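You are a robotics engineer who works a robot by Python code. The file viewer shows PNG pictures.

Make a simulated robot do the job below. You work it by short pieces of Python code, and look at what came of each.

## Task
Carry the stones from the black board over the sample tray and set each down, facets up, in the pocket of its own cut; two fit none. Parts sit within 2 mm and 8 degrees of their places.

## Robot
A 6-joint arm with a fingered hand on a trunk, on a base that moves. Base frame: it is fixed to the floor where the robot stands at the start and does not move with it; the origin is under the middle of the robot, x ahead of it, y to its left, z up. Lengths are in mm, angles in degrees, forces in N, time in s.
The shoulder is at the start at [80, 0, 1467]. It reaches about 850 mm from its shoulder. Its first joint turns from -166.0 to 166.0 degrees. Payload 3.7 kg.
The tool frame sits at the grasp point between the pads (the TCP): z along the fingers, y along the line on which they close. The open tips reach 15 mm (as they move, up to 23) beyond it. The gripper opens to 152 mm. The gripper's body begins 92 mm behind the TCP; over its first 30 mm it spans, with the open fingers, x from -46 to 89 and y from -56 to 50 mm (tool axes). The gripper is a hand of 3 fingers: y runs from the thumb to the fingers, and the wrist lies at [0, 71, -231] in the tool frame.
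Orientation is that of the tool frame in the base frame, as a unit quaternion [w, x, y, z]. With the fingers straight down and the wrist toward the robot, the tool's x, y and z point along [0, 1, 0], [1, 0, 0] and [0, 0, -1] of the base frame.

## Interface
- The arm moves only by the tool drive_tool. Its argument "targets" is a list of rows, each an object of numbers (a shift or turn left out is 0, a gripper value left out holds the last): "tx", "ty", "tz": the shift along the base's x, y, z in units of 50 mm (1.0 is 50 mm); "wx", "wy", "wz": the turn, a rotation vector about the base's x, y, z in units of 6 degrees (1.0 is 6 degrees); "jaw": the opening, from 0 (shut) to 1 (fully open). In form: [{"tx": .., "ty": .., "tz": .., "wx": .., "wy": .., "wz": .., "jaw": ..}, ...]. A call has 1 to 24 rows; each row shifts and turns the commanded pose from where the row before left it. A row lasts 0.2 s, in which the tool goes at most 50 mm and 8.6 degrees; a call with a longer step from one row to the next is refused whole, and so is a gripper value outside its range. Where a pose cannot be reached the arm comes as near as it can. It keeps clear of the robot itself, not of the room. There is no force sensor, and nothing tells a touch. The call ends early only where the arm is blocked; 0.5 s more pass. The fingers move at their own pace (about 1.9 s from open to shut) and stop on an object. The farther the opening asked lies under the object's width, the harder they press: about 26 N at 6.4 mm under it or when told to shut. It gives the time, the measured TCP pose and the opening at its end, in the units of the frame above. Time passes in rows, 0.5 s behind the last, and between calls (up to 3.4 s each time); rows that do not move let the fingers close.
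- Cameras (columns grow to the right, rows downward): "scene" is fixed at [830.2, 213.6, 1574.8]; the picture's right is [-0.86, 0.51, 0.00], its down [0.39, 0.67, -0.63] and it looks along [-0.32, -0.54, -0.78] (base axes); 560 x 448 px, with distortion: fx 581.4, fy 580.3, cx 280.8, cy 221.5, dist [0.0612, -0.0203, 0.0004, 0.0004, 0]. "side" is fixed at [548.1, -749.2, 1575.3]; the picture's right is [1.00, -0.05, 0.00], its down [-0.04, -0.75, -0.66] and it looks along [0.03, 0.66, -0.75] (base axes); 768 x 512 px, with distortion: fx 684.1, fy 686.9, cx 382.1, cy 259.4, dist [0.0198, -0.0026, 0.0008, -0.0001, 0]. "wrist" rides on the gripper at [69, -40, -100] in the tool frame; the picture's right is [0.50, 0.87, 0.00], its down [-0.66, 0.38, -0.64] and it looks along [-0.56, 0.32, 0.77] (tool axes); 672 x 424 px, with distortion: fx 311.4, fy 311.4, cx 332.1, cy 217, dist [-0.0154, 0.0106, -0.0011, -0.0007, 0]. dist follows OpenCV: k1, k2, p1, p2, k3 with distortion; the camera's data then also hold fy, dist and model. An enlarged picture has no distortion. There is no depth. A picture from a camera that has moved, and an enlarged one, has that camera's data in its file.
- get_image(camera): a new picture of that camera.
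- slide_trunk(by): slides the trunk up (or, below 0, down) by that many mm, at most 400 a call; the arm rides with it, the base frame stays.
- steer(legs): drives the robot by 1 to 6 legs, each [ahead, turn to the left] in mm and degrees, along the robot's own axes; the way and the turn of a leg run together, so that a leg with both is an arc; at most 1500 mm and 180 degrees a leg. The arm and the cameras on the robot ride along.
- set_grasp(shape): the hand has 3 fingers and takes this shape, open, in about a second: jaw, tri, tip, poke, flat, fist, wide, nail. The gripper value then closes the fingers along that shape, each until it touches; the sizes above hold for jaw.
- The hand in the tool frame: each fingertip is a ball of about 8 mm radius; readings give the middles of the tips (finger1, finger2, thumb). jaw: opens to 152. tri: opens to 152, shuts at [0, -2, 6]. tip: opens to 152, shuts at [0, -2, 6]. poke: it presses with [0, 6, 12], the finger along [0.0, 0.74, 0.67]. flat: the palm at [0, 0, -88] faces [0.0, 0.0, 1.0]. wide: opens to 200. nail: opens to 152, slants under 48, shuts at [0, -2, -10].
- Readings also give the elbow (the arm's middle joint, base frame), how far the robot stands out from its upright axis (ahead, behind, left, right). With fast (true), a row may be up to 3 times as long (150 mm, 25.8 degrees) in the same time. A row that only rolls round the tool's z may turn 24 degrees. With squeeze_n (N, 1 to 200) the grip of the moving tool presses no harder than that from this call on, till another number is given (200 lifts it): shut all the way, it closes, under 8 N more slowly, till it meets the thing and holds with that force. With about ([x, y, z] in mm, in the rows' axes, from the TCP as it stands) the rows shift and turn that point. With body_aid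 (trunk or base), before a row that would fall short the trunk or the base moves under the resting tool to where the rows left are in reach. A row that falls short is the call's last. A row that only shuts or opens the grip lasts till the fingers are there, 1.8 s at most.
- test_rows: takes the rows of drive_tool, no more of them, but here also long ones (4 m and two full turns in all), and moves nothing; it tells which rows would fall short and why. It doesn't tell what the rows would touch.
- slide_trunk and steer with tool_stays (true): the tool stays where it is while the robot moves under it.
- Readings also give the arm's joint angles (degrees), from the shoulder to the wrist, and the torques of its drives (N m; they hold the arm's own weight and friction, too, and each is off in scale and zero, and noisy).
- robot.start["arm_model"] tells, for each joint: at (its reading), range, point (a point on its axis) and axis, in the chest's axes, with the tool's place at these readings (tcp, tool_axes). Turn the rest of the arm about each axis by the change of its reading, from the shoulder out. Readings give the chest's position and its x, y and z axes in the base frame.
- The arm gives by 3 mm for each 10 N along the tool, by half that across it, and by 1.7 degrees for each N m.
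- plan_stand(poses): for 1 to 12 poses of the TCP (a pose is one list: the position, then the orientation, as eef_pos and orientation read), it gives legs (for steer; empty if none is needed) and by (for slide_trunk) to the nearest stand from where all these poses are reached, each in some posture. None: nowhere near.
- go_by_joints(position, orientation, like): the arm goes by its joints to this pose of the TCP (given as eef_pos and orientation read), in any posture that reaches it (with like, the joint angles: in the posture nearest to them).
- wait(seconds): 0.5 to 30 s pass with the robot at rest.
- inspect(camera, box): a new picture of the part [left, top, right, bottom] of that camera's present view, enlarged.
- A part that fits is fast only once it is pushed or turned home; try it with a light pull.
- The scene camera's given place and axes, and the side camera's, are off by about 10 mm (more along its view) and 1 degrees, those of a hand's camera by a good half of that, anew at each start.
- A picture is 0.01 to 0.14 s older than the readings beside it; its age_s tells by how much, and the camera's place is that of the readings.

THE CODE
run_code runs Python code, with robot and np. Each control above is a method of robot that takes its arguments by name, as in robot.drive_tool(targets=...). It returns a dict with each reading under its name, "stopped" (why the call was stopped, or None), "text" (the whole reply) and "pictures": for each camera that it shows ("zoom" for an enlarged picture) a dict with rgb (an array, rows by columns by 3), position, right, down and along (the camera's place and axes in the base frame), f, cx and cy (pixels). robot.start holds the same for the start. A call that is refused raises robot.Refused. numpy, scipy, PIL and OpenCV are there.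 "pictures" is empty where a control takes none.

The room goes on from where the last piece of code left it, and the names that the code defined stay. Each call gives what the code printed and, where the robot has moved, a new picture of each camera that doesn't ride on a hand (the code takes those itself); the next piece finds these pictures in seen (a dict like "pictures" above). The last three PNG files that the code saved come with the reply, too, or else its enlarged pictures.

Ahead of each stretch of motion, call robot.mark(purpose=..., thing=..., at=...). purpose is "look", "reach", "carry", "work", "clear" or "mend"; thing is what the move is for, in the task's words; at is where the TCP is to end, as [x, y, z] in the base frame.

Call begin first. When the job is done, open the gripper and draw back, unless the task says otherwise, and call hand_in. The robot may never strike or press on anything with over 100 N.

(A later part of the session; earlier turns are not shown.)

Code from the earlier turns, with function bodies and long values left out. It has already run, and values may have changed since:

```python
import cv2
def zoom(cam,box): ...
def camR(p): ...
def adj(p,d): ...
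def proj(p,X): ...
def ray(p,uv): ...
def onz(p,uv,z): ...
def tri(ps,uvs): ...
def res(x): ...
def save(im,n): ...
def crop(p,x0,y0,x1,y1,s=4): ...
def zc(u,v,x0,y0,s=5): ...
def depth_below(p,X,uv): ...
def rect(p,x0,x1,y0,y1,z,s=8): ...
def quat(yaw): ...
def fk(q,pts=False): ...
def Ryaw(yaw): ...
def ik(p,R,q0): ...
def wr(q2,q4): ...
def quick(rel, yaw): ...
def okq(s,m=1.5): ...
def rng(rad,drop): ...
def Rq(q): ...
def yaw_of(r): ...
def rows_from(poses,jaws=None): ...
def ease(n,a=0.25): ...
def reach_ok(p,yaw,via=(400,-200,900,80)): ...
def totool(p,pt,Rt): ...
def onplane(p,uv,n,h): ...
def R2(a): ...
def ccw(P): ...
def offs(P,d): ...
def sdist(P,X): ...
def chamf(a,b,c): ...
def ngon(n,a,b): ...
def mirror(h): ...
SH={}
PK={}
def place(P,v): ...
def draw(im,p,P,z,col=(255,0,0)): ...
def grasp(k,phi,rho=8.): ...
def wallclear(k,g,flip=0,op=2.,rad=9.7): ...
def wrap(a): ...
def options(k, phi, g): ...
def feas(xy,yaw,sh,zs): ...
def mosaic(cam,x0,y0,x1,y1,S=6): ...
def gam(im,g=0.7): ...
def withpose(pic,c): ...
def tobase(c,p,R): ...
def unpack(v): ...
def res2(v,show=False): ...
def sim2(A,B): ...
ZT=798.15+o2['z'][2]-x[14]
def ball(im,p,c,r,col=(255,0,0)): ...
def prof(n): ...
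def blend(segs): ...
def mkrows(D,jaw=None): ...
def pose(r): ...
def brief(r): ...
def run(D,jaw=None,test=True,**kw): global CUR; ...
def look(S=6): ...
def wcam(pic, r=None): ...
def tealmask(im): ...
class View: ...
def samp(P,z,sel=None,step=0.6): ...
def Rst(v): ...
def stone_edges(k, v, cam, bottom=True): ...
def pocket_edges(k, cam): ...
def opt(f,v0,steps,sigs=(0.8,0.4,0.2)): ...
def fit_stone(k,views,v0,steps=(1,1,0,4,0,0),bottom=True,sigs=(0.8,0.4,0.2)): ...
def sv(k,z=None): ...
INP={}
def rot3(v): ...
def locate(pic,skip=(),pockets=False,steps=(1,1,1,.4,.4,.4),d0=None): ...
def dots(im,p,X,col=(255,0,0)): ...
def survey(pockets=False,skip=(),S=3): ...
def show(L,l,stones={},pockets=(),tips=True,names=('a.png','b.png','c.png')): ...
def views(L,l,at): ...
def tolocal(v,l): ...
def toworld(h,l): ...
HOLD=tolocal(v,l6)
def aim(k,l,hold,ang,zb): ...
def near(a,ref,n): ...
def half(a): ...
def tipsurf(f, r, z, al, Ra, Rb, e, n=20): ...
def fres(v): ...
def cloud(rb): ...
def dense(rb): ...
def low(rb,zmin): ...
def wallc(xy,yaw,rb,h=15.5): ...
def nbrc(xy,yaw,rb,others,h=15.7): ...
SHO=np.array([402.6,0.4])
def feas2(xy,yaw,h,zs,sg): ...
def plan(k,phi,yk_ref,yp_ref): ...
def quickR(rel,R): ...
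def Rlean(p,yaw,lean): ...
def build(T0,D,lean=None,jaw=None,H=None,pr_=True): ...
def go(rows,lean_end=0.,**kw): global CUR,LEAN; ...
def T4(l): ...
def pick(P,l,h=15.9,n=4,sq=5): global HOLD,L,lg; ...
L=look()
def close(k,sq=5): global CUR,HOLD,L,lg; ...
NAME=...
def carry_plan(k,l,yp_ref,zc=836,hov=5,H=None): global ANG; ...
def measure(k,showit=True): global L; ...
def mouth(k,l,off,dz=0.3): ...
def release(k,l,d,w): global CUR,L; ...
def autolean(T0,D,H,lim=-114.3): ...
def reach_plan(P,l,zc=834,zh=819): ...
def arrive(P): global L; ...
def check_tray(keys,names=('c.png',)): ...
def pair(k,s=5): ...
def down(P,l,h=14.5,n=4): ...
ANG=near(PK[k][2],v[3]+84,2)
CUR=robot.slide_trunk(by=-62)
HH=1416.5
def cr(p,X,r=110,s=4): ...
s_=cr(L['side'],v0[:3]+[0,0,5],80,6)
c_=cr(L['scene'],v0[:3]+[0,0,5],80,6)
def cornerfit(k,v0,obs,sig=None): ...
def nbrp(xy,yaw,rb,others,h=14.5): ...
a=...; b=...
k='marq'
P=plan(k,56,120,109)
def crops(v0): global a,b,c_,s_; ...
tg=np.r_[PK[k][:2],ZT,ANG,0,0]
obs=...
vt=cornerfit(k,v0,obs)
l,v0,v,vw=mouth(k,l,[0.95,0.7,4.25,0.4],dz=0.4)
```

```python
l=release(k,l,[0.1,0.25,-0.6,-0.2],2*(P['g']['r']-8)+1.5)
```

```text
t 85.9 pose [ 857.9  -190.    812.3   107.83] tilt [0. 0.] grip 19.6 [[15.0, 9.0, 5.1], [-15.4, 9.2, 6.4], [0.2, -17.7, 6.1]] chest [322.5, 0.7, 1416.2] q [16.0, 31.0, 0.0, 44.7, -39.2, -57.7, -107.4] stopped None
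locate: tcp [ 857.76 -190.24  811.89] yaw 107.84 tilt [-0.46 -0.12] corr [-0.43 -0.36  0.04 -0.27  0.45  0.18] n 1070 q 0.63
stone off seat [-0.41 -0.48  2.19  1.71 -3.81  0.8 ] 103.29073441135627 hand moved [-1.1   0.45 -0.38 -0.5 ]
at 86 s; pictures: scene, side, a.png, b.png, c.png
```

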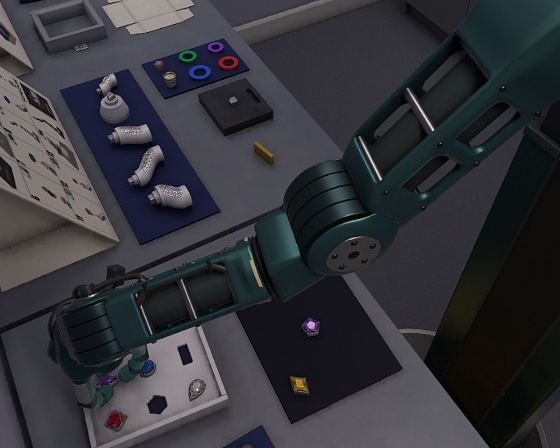

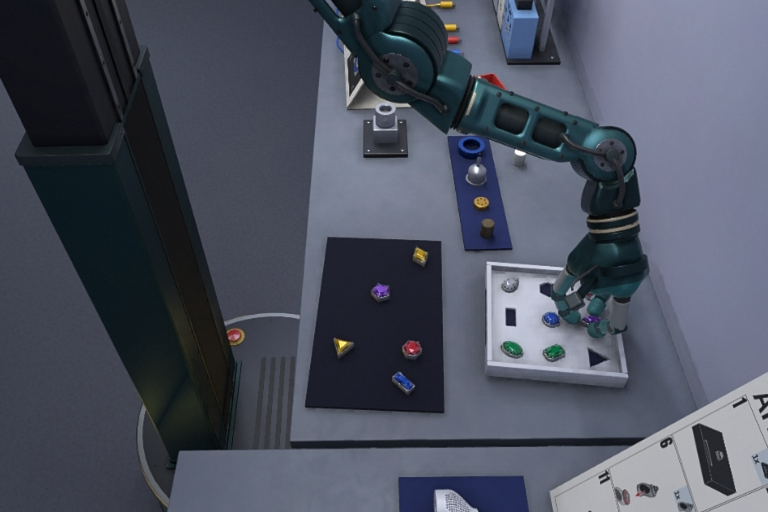

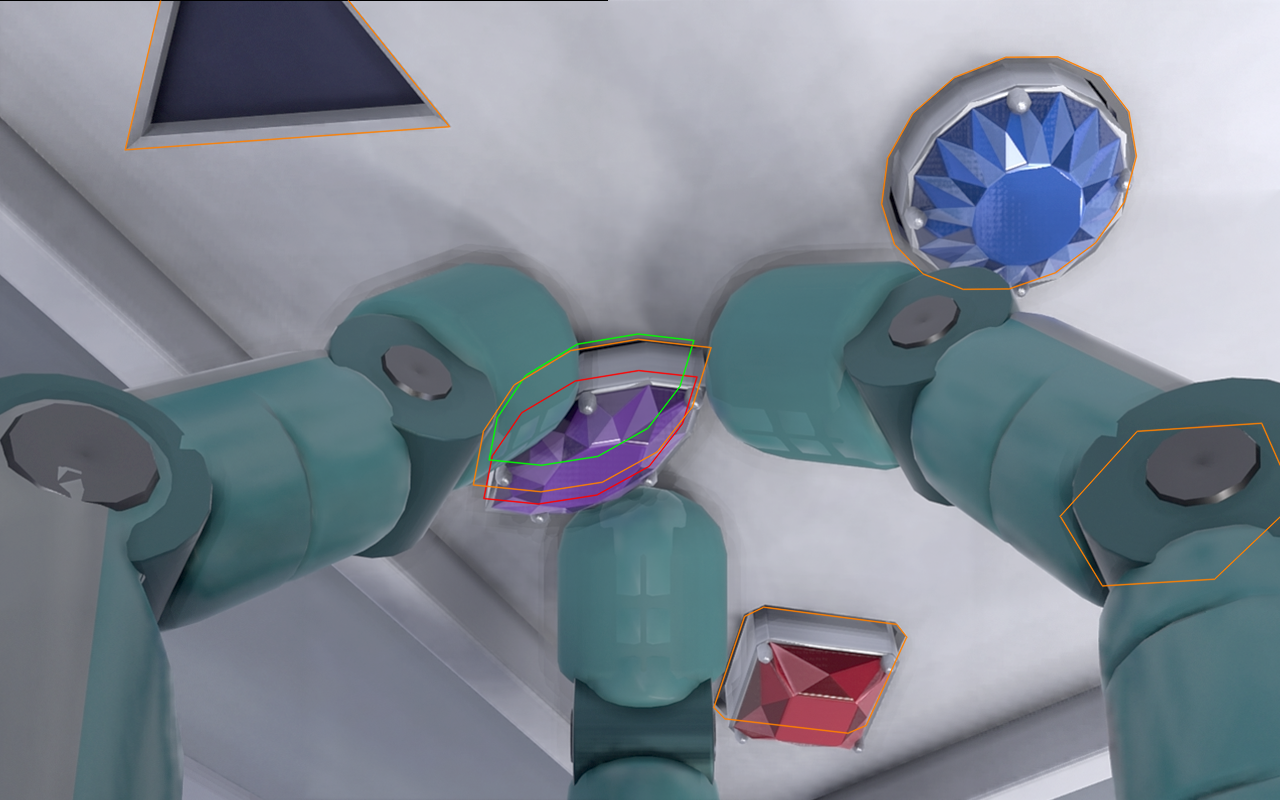

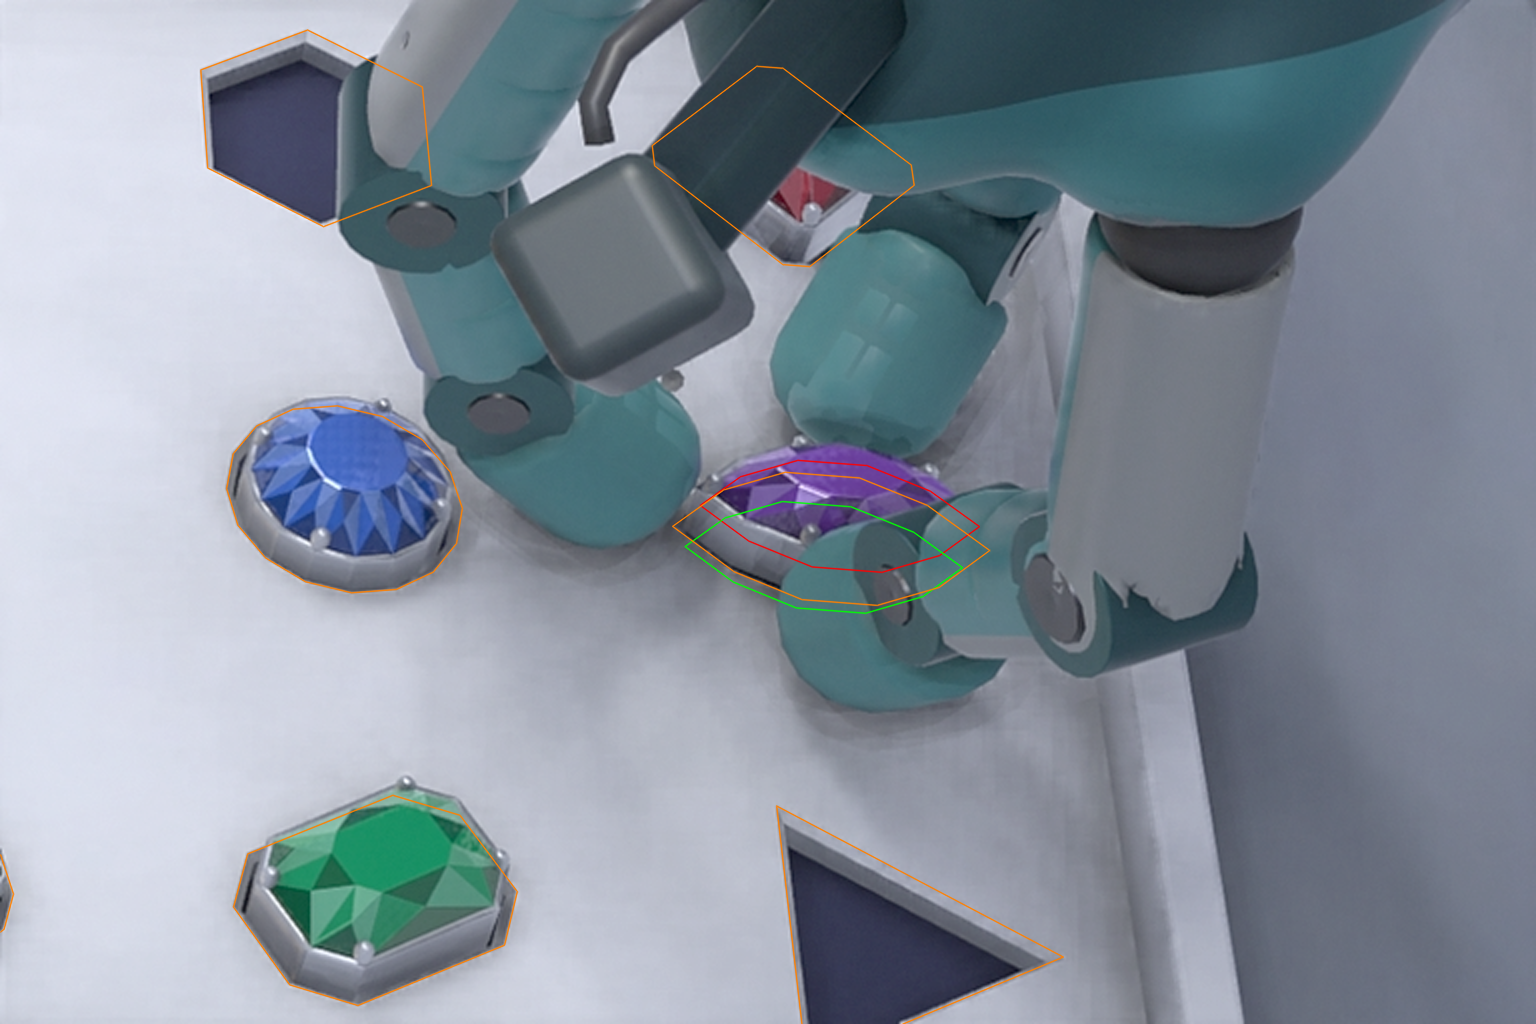

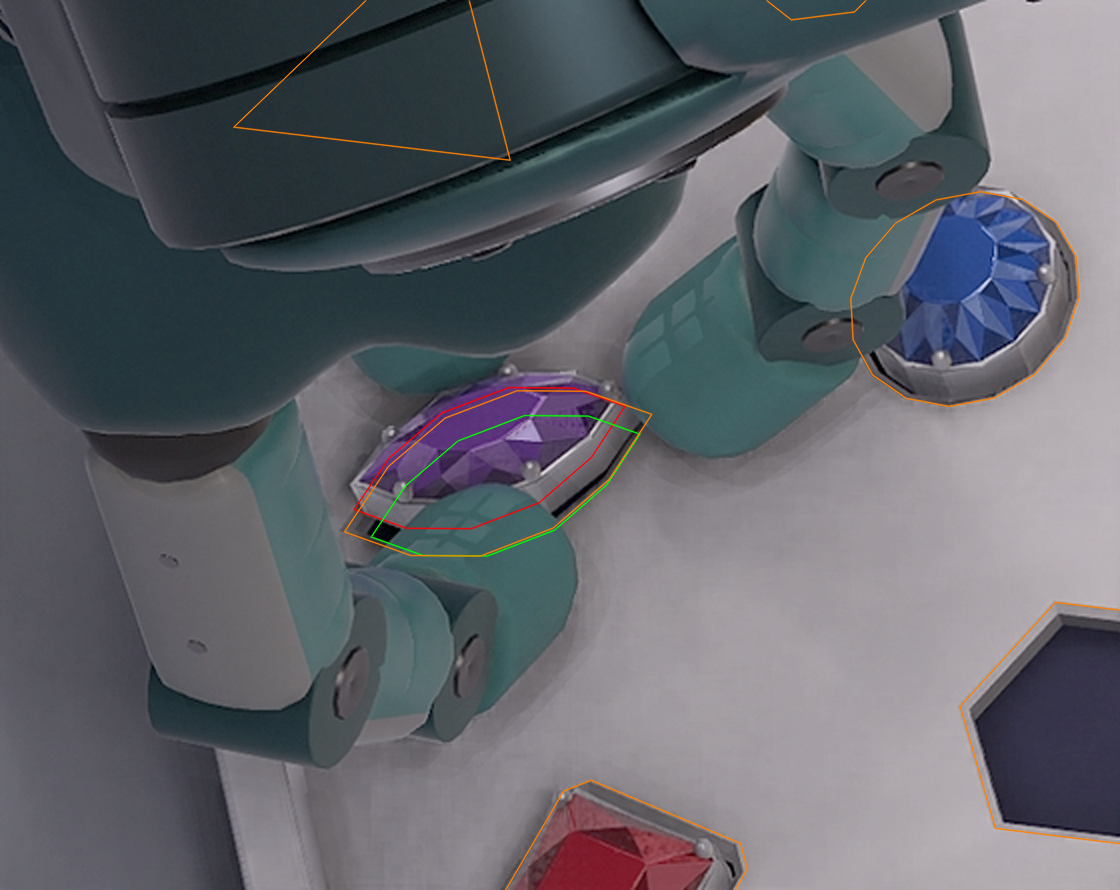

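```python
l=survey(pockets=True,skip=(k,));L=look();v0=np.r_[PK[k][:2],ZT-0.8,ANG,0,0]
VV=views(L,l,v0[:3]);v,s=fit_stone(k,VV,v0,(1,1,1,4,4,4),bottom=False,sigs=(.5,.3,.2));print(v-tg,s)
crops(v0);b2=dict(b);save(gam(b['rgb']),'a.png')
```

```text
locate: tcp [ 857.76 -190.24  811.89] yaw 107.84 tilt [-0.46 -0.12] corr [-0.43 -0.36  0.04 -0.27  0.45  0.18] n 1074 q 0.63
[-0.27 -0.29 -0.39 -1.93  1.49 -2.52] 112.84402207943735
at 86 s; pictures: b.png, a.png
```

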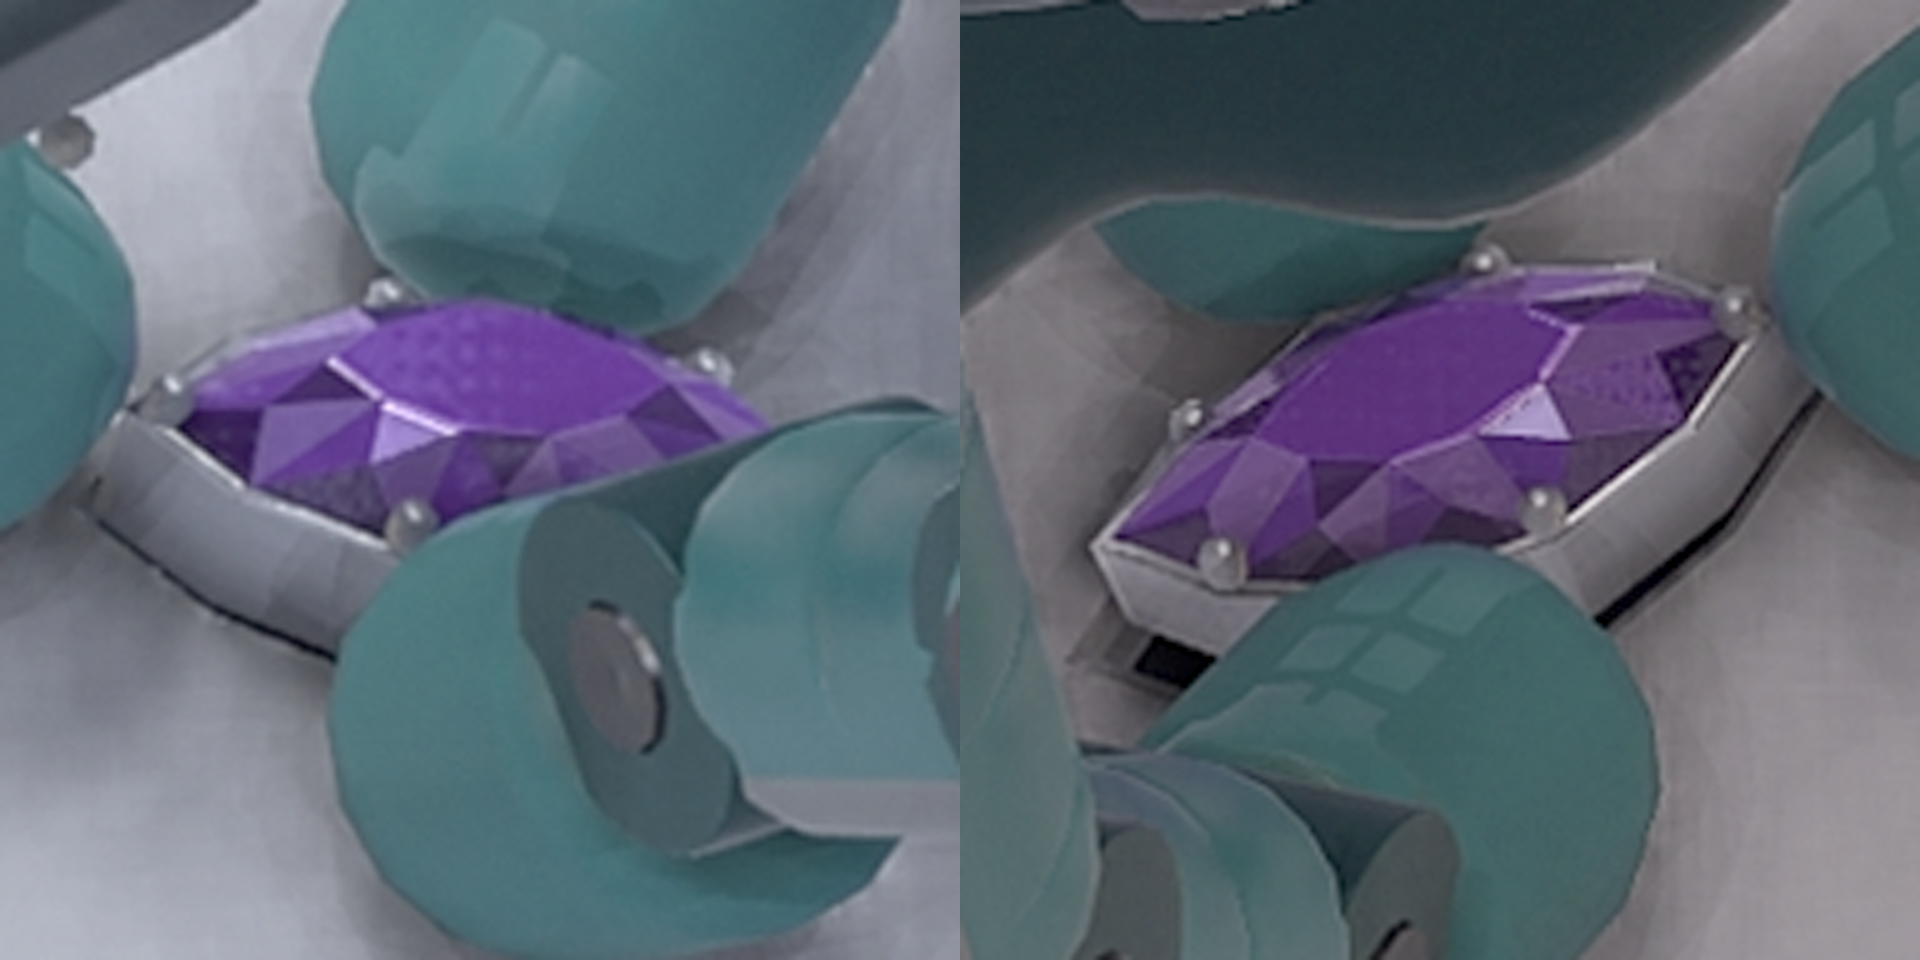

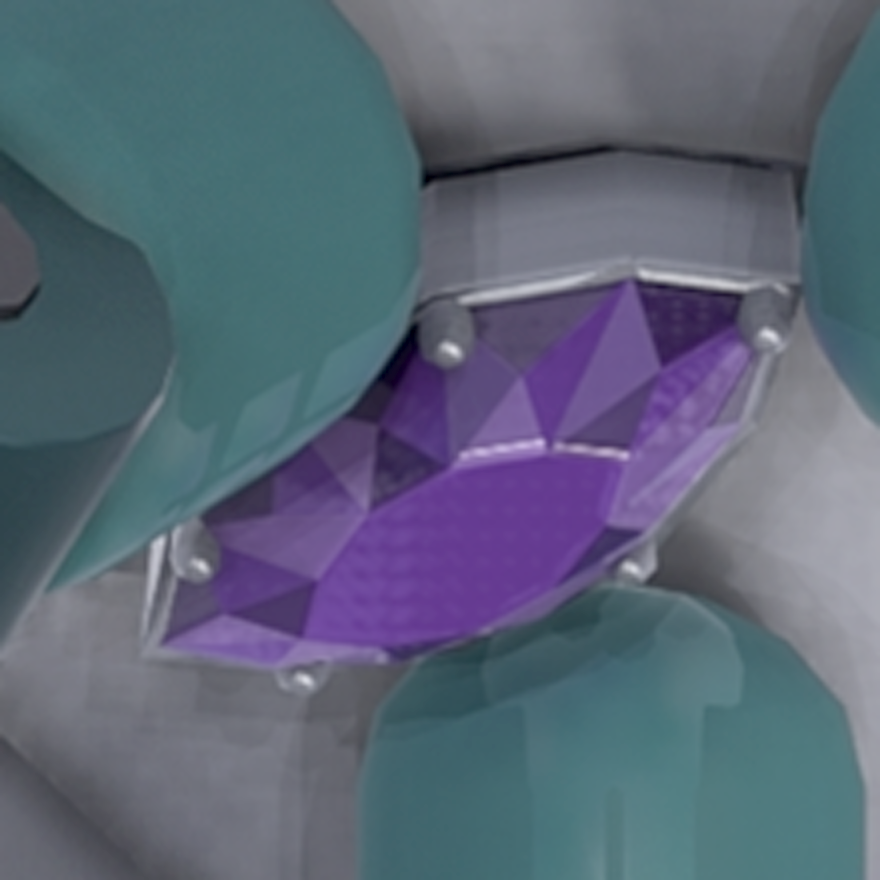

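```python
obs=[(b,(625,152),0),(b,(630,260),1),(b,(800,278),1),(b,(792,172),0),(b,(141,657),1),(b,(757,428),1),(s_,(115,415),1),(s_,(205,605),0),(s_,(245,490),1),(c_,(131,546),1),(c_,(178,622),0),(c_,(740,430),1),(c_,(770,510),0),(c_,(690,262),1)]
vt=cornerfit(k,v0,obs);print(vt-tg)
def edges(vt):
    Wb=np.c_[SH[k],np.zeros(len(SH[k]))]@Rst(vt).T+vt[:3];Q=place(SH[k],np.r_[PK[k][:2],ANG]);print(np.c_[Wb[:,:2]-PK[k][:2],Wb[:,:2]-Q,sdist(Q,Wb[:,:2])[0],Wb[:,2]-ZT].round(2))
edges(vt)
for t in CUR['fingertips']:
    w=l['p']+l['R']@t;print(w,sdist(place(SH[k],vt[[0,1,3]]),w[:2])[0])
ims=[]
for p in (b,s_,c_):
    im=gam(p['rgb']);draw(im,p,place(offs(SH[k],1.5),PK[k]),ZT,(255,128,0));draw(im,p,place(offs(SH[k],.5),PK[k]),ZT-1,(0,255,255))
    for h,col in ((8,(255,0,0)),(0,(0,255,0))):
        X=np.c_[SH[k],np.full(len(SH[k]),h)]@Rst(vt).T+vt[:3];cv2.polylines(im,[np.round(proj(p,X)*16).astype(np.int32)],True,col,1,cv2.LINE_AA,4)
    ims.append(im)
save(ims[0],'a.png');save(np.hstack(ims[1:]),'b.png')
```

```text
idx [np.int64(6), np.int64(16), np.int64(15), np.int64(5), np.int64(10), np.int64(14), np.int64(15), np.int64(6), np.int64(16), np.int64(10), np.int64(0), np.int64(14), np.int64(4), np.int64(16)] res [-0.22  0.09 -0.14  0.07  0.17  0.2  -0.09  0.14 -0.09  0.07 -0.05  0.02  0.4  -0.13  0.25 -0.09 -0.08  0.57  0.5   0.02  0.03 -0.1   0.03  0.18
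  0.17 -0.12  0.43 -0.08]
[-1.03 -0.22  0.05 -1.16  0.63 -1.99]
[[ 14.69  -2.6   -1.08  -0.54  -0.18   0.57]
 [ 10.38   2.73  -0.98  -0.45  -0.89   0.48]
 [  4.02   6.77  -0.89  -0.32  -0.43   0.31]
 [ -3.79   7.95  -0.87  -0.16   0.09   0.05]
 [-11.05   5.99  -0.9   -0.01   0.51  -0.22]
 [-16.75   2.17  -0.98   0.11   0.98  -0.46]
 [-12.44  -3.16  -1.09   0.02   0.82  -0.37]
 [ -6.08  -7.2   -1.17  -0.11   0.7   -0.2 ]
 [  1.73  -8.39  -1.2   -0.27   0.43   0.06]
 [  8.99  -6.42  -1.16  -0.42   0.08   0.33]]
[ 840.69 -186.28  806.92] [8.49]
[ 869.55 -176.78  805.36] [8.39]
[ 862.95 -207.16  805.78] [7.32]
at 86 s; pictures: a.png, b.png
```

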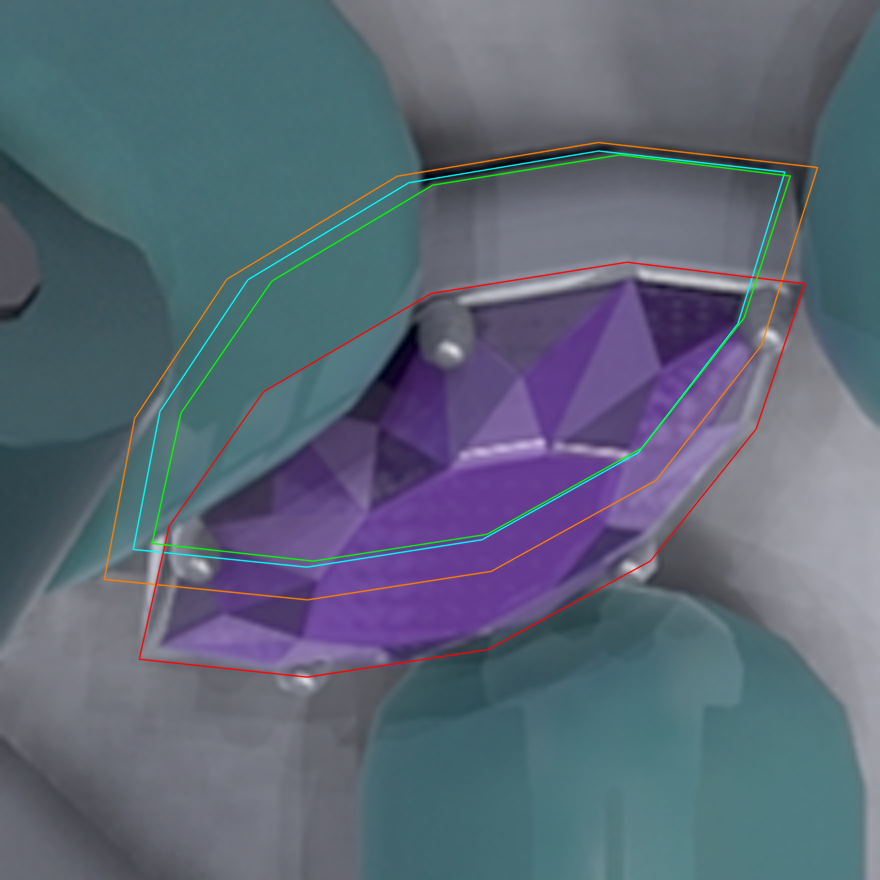

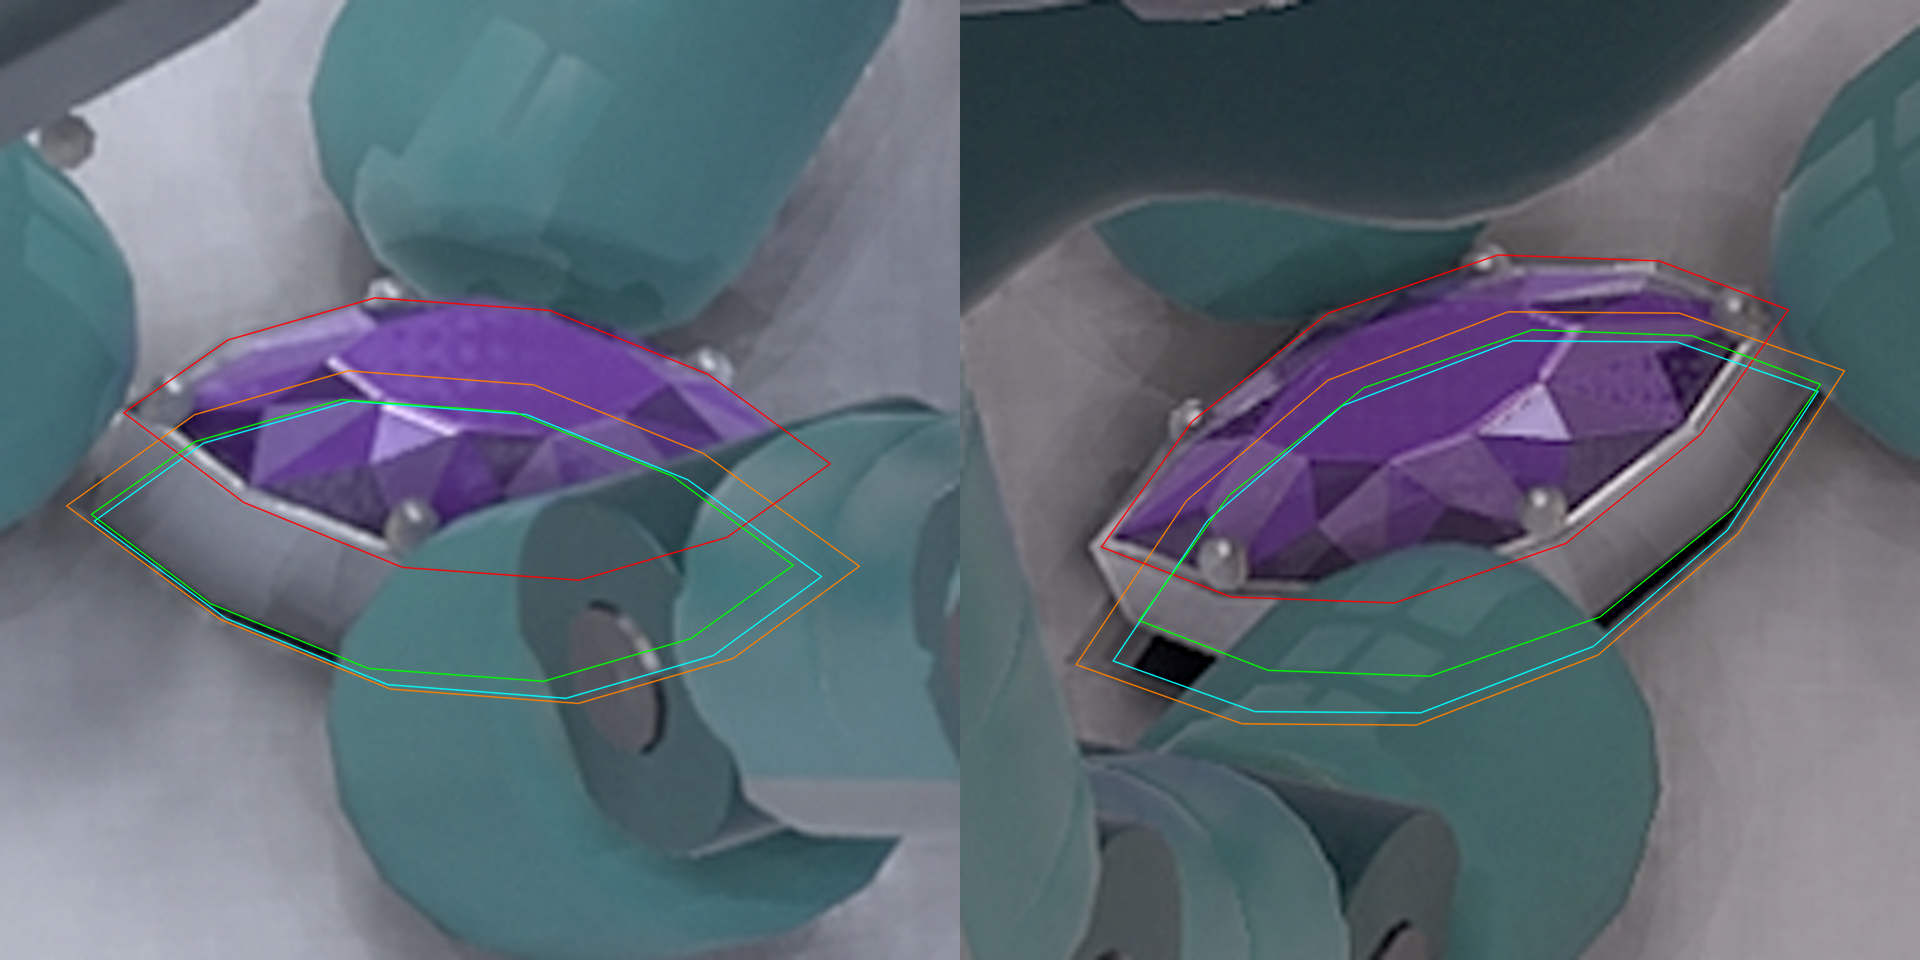

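```python
l=release(k,l,[0.9,0.15,0,0.6],25.2)
```

```text
t 87.3 pose [ 859.1  -189.6   811.9   108.19] tilt [-0.02  0.11] grip 24.0 [[17.9, 9.6, 6.9], [-16.3, 10.3, 5.4], [0.1, -20.1, 6.1]] chest [322.5, 0.7, 1416.2] q [15.9, 31.2, 0.0, 44.3, -39.2, -57.3, -107.6] stopped None
locate: tcp [ 859.12 -189.93  811.86] yaw 108.33 tilt [-0.4  -0.13] corr [ 0.71  0.99  0.01 -0.23  0.34  0.18] n 1104 q 0.62
stone off seat [ 0.11  0.04 -0.06  1.65  1.92  0.73] 135.2254918440658 hand moved [ 1.36  0.3  -0.02  0.49]
at 87 s; pictures: scene, side, a.png, b.png, c.png
```

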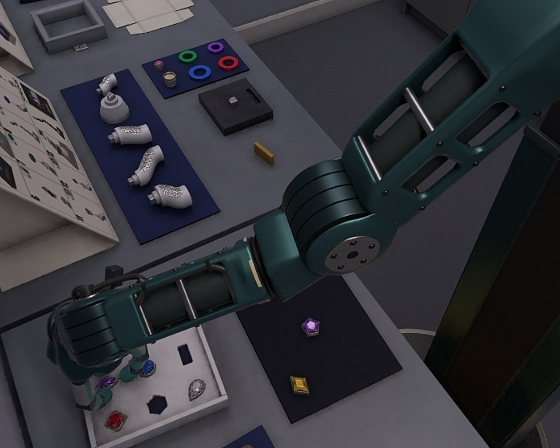

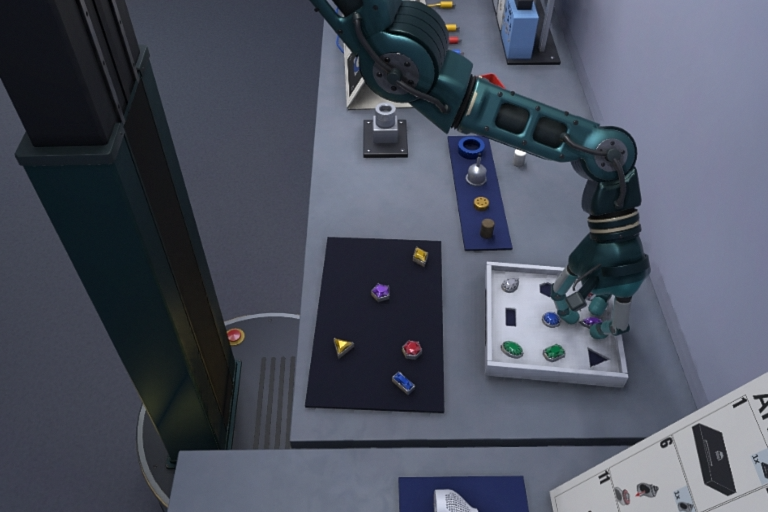

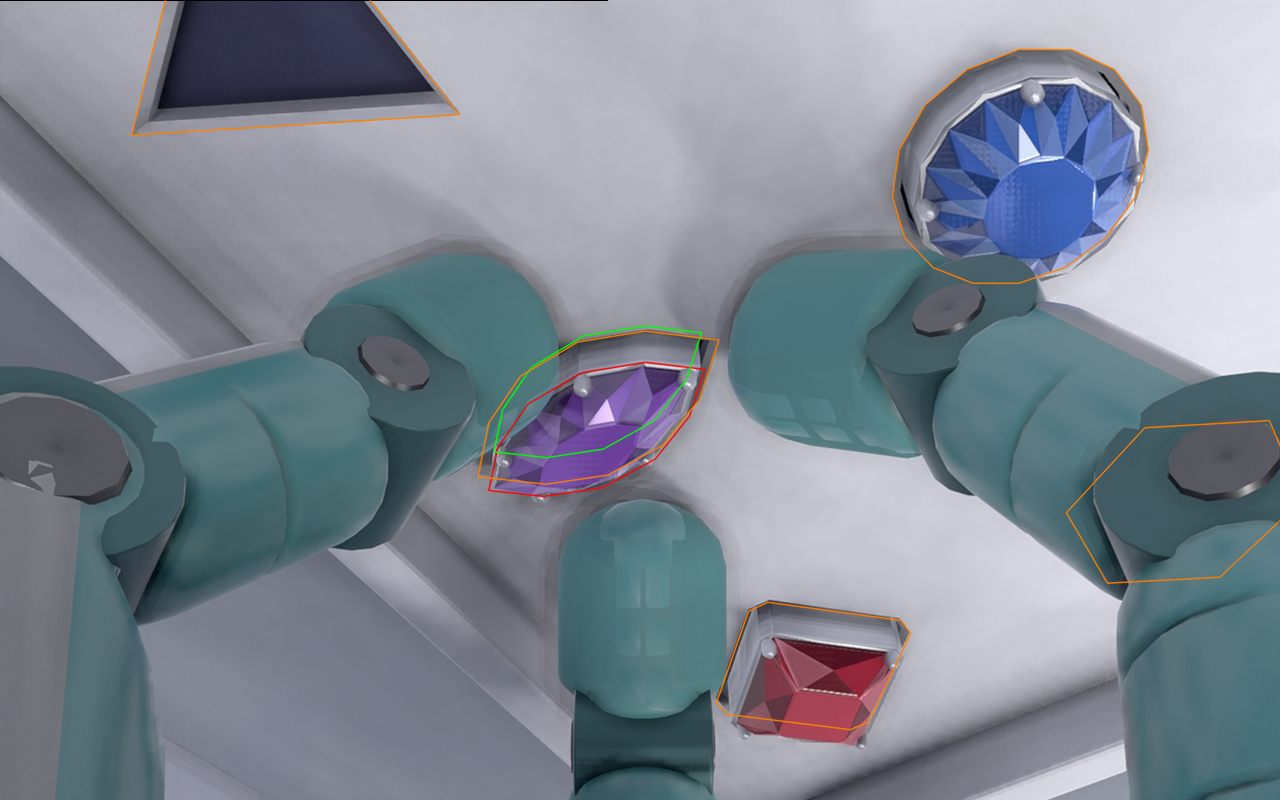

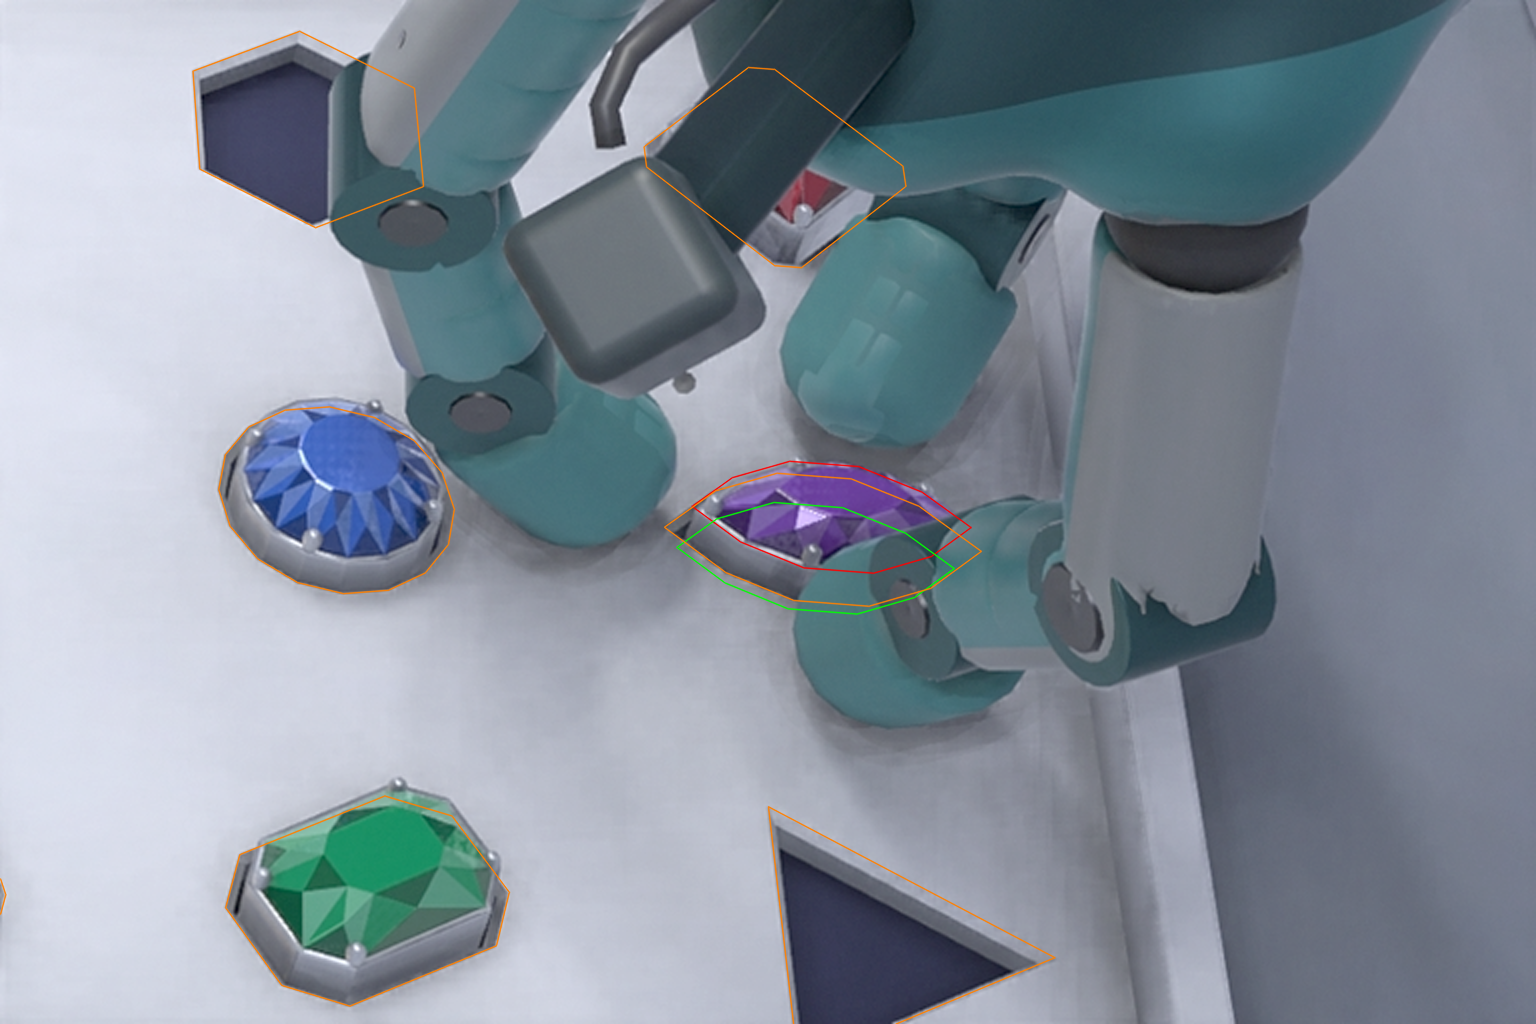

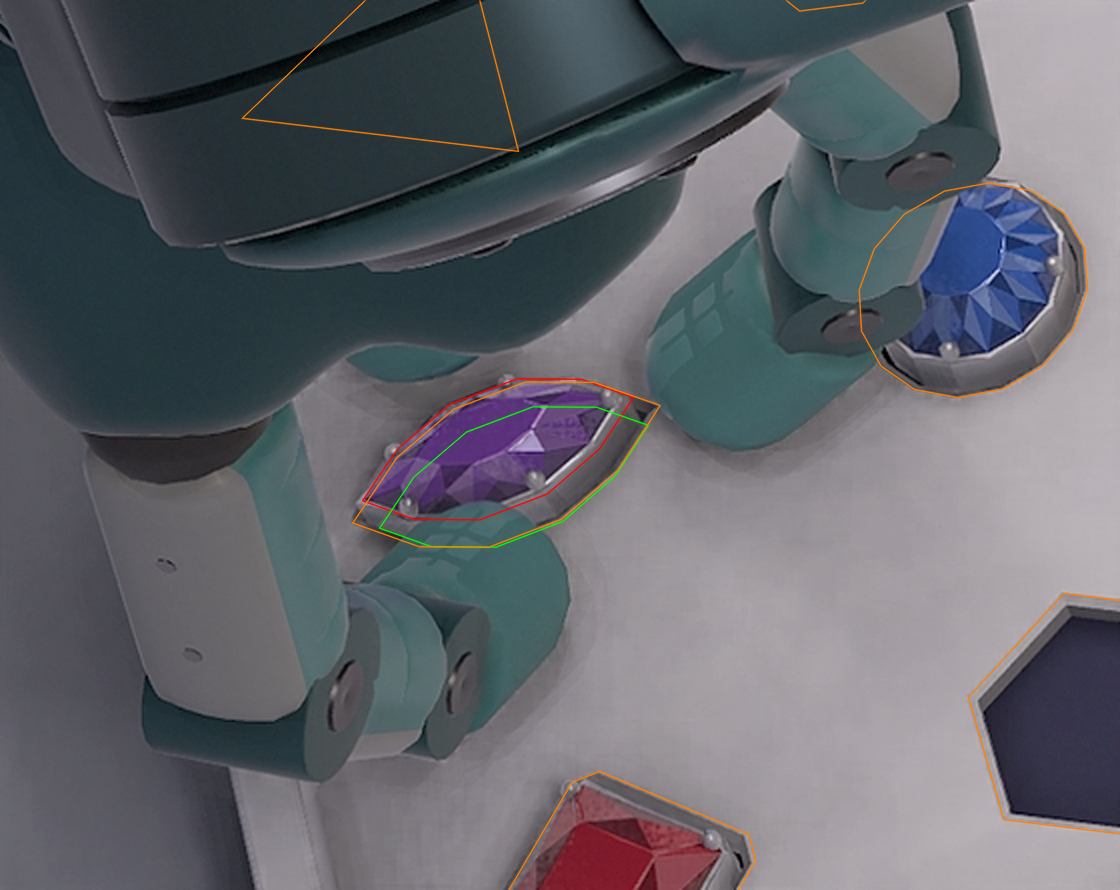

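```python
for kk,phi,a_,b_ in (('bag',30,102,52),('bag',0,72,22),('bag',60,132,82),('bag',90,42,112),('bag',90,162,112),('bag',30,102,172),('hex',0,107,82),('hex',0,47,82),('hex',30,77,52),('hex',30,77,112),('tri',66,18,118),('tri',60,12,112)):
    P=plan(kk,phi,a_,b_); print('    ',nbrp(P['b'],P['yp'],P['g']['r']+1,INP))
print(SH['bag'].round(1),SH['tri'].round(1),SH['hex'].round(1))
```

```text
bag phi 30 yaw 102.1 -> 52.1 [ 593.82 -277.75] [ 749.98 -175.98] r 19.2 fr 32 ang [ 43. -43.   0.] wall held [ 0.14 31.95  1.94] open [-1.35 34.95  0.43] nbr [(np.float64(12.4), 'hex'), (np.float64(11.9), 'hex')]
     {'round': 12.6, 'pear': 15.8, 'oval': 16.2, 'emer': 47.1}
bag phi 0 yaw 72.1 -> 22.1 [ 593.05 -270.02] [ 755.41 -170.43] r 16.8 fr 6 ang [  0. -30.  30.] wall held [17.03 31.76  0.59] open [17.03 34.36 -2.01] nbr [(np.float64(18.6), 'hex'), (np.float64(18.4), 'hex')]
     {'round': 15.1, 'pear': 3.8, 'oval': 31.8, 'emer': 42.6}
bag phi 60 yaw 132.1 -> 82.1 [ 601.43 -279.29] [ 753.69 -182.8 ] r 16.8 fr 6 ang [ 30.   0. -30.] wall held [-3.51 31.77 16.93] open [-6.1  34.37 16.93] nbr [(np.float64(7.9), 'hex'), (np.float64(6.9), 'hex')]
     {'round': 14.8, 'pear': 32.6, 'oval': 7.2, 'emer': 40.1}
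bag phi 90 yaw -17.9 -> 112.1 [ 593.82 -277.75] [ 759.12 -177.25] r 19.2 fr 32 ang [  0.  43. -43.] wall held [-5.05 31.29 31.26] open [-8.05 32.8  32.75] nbr [(np.float64(12.4), 'hex'), (np.float64(11.9), 'hex')]
     {'round': 22.4, 'pear': 18.9, 'oval': 18.7, 'emer': 31.4}
bag phi 90 yaw 162.1 -> 112.1 [ 600.67 -271.55] [ 759.12 -177.25] r 19.2 fr 32 ang [  0.  43. -43.] wall held [-5.05 31.29 31.26] open [-8.05 32.8  32.75] nbr [(np.float64(4.3), 'hex'), (np.float64(3.6), 'hex')]
     {'round': 22.4, 'pear': 18.9, 'oval': 18.7, 'emer': 31.4}
bag phi 30 yaw 42.1 -> 172.1 [ 600.67 -271.55] [ 749.98 -175.98] r 19.2 fr 32 ang [ 43. -43.   0.] wall held [ 0.04  0.14 31.8 ] open [-1.46 -1.35 34.8 ] nbr [(np.float64(4.3), 'hex'), (np.float64(3.6), 'hex')]
     {'round': 14.9, 'pear': 16.5, 'oval': 15.2, 'emer': 47.3}
hex phi 0 yaw 106.8 -> 82.2 [ 612.28 -223.17] [ 817.6  -128.89] r 21.6 fr 0 ang [ 0. -0. -0.] wall held [ 3.46  3.44 38.75] open [ 1.96  1.94 41.75] nbr [(np.float64(17.0), 'bag'), (np.float64(16.6), 'bag')]
     {'round': 7.9, 'pear': 9.7, 'square': 12.7, 'marq': 40.3}
hex phi 0 yaw 46.8 -> 82.2 [ 612.28 -223.17] [ 817.6  -128.89] r 21.6 fr 0 ang [ 0. -0. -0.] wall held [ 3.46  3.44 38.75] open [ 1.96  1.94 41.75] nbr [(np.float64(6.3), 'bag'), (np.float64(5.5), 'bag')]
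     {'round': 7.9, 'pear': 9.7, 'square': 12.7, 'marq': 40.3}
hex phi 30 yaw 76.8 -> -7.8 [ 612.28 -223.17] [ 817.6  -128.89] r 19.8 fr 0 ang [ 0. -0. -0.] wall held [-6.19 34.3  16.93] open [-8.79 36.9  16.93] nbr [(np.float64(7.4), 'bag'), (np.float64(6.6), 'bag')]
     {'round': 14.7, 'pear': 10.8, 'square': 26.3, 'marq': 32.0}
hex phi 30 yaw 76.8 -> 112.2 [ 612.28 -223.17] [ 817.6  -128.89] r 19.8 fr 0 ang [ 0. -0. -0.] wall held [16.93 -6.19 34.28] open [16.93 -8.79 36.87] nbr [(np.float64(7.4), 'bag'), (np.float64(6.6), 'bag')]
     {'round': 15.4, 'pear': 8.0, 'square': 25.4, 'marq': 34.4}
tri phi 66 yaw 18.4 -> 118.0 [ 516.8  -215.42] [ 857.5  -247.23] r 16.5 fr 12 ang [-6. -6. -6.] wall held [15.05  8.53  1.98] open [14.75  7.3  -0.46] nbr [(99, None), (99, None)]
     {'round': 45.7, 'emer': 9.1, 'marq': 18.4}
tri phi 60 yaw 12.4 -> 112.0 [ 516.8  -215.42] [ 857.5  -247.23] r 16.4 fr 0 ang [ 0. -0. -0.] wall held [17.01  6.21  0.89] open [17.02  4.7  -1.71] nbr [(99, None), (99, None)]
     {'round': 43.4, 'emer': 8.1, 'marq': 20.4}
[[ 15.1   5.7]
 [ 14.2   6.6]
 [-14.2   6.6]
 [-15.1   5.7]
 [-15.1  -5.7]
 [-14.2  -6.6]
 [ 14.2  -6.6]
 [ 15.1  -5.7]] [[ 16.9   0. ]
 [ -8.4  14.6]
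 [ -8.4 -14.6]] [[ 13.6   0. ]
 [  6.8  11.8]
 [ -6.8  11.8]
 [-13.6   0. ]
 [ -6.8 -11.8]
 [  6.8 -11.8]]
at 87 s; pictures: none, as the robot has not moved
```

```python
for phi in (-10,-5,0,5,10):
    P=plan('bag',phi,72+phi,22+phi); print('    ',nbrp(P['b'],P['yp'],P['g']['r']+2,INP),'com %.1f'%P['g']['com'], {a:round(float(b),1) for a,b in quickR(np.r_[P['b'],817]-np.r_[SHO,HH],Rlean(np.r_[P['b'],817],P['yp'],0)).items()})
```

```text
bag phi -10 yaw 62.1 -> 12.1 [ 594.16 -269.02] [ 756.88 -170.63] r 17.1 fr 24 ang [ 10. -20.  40.] wall held [21.54 31.77  0.33] open [22.07 34.06 -2.5 ] nbr [(np.float64(16.5), 'hex'), (np.float64(16.4), 'hex')]
     {'round': 16.2, 'pear': 5.8, 'oval': 30.9, 'emer': 38.7} com -2.0 {'q2': 30.7, 'q4': 46.2, 'q6': -110.8, 'q7': 33.9, 'slack': 24.2}
bag phi -5 yaw 67.1 -> 17.1 [ 593.6  -269.52] [ 756.14 -170.53] r 16.9 fr 14 ang [  5. -25.  35.] wall held [19.25 31.76  0.4 ] open [19.52 34.22 -2.32] nbr [(np.float64(19.2), 'hex'), (np.float64(19.2), 'hex')]
     {'round': 15.2, 'pear': 4.3, 'oval': 32.8, 'emer': 40.2} com -2.1 {'q2': 29.5, 'q4': 48.3, 'q6': -110.1, 'q7': 38.5, 'slack': 27.4}
bag phi 0 yaw 72.1 -> 22.1 [ 593.05 -270.02] [ 755.41 -170.43] r 16.8 fr 6 ang [  0. -30.  30.] wall held [17.03 31.76  0.59] open [17.03 34.36 -2.01] nbr [(np.float64(18.6), 'hex'), (np.float64(18.4), 'hex')]
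     {'round': 14.4, 'pear': 2.8, 'oval': 31.5, 'emer': 41.7} com -2.2 {'q2': 28.3, 'q4': 50.5, 'q6': -109.1, 'q7': 43.1, 'slack': 31.0}
bag phi 5 yaw 77.1 -> 27.1 [ 592.51 -270.51] [ 754.68 -170.33] r 16.9 fr 14 ang [ -5. -35.  25.] wall held [14.64 31.83  0.77] open [14.39 34.55 -1.69] nbr [(np.float64(17.1), 'hex'), (np.float64(16.8), 'hex')]
     {'round': 13.3, 'pear': 3.2, 'oval': 29.8, 'emer': 43.2} com -2.1 {'q2': 27.0, 'q4': 52.8, 'q6': -107.9, 'q7': 47.6, 'slack': 34.8}
bag phi 10 yaw 82.1 -> 32.1 [ 591.95 -271.01] [ 753.94 -170.22] r 17.1 fr 24 ang [-10. -40.  20.] wall held [12.1  31.9   0.93] open [11.58 34.72 -1.38] nbr [(np.float64(15.4), 'hex'), (np.float64(15.1), 'hex')]
     {'round': 12.3, 'pear': 4.1, 'oval': 28.2, 'emer': 44.7} com -2.0 {'q2': 25.7, 'q4': 55.0, 'q6': -106.5, 'q7': 52.1, 'slack': 38.8}
at 87 s; pictures: none, as the robot has not moved
```

```python
k='bag';P=plan(k,0,72,22); T0,D,ln,G=reach_plan(P,l); rows=build(T0,D,ln,pr_=False)
print((T0+np.cumsum(D,0))[:6].round(1))
robot.mark(purpose='reach',thing=NAME[k],at=[float(G[0]),float(G[1]),802.]); go(rows,ln[-1]); l=arrive(P); check_tray(['round','oval','square','emer','marq'])
```

```text
bag phi 0 yaw 72.1 -> 22.1 [ 593.05 -270.02] [ 755.41 -170.43] r 16.8 fr 6 ang [  0. -30.  30.] wall held [17.03 31.76  0.59] open [17.03 34.36 -2.01] nbr [(np.float64(18.6), 'hex'), (np.float64(18.4), 'hex')]
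rows 13 lean max 0.0 end 0.0 z near rim [834. 834. 832.]
q6 min -77.0 q7 108..113 q2 min -0.7 slack min 22.8
[[ 859.1 -189.9  815.1  108.3]
 [ 859.1 -189.9  822.9  108.3]
 [ 849.7 -192.8  830.8  107. ]
 [ 827.1 -199.6  834.   104. ]
 [ 798.2 -208.3  834.   100. ]
 [ 769.4 -216.9  834.    96.1]]
t 90.3 pose [ 593.2  -271.1   820.2    72.05] tilt [0.17 0.32] grip 24.4 [[17.9, 9.6, 6.9], [-17.7, 11.4, 5.6], [0.2, -21.4, 6.3]] chest [322.6, 0.6, 1416.2] q [44.3, -0.7, 0.0, 93.3, -36.2, -75.6, -112.3] stopped None
locate: tcp [ 592.61 -270.73  820.24] yaw 72.06 tilt [0.28 0.31] corr [-1.23  1.11  1.36  0.   -0.   -0.02] n 790 q 0.70
stone moved [-0.06  0.09  0.07] 288.24196091542626 hand off [-0.44 -0.72  1.24 -0.04]
round off seat [-0.11 -0.48  0.17  0.49  0.23 -0.13] 176
oval off seat [ 0.61  0.41 -0.24 -1.27  2.14 -0.58] 183
square off seat [-0.06 -0.01  0.71 -0.07 -0.65 -0.44] 167
emer off seat [-0.04  0.23  0.24  1.47 -0.19  0.73] 188
marq off seat [ 0.2  -0.12  0.04  1.91  0.67  0.99] 140
at 90 s; pictures: scene, side, a.png, b.png, c.png
```

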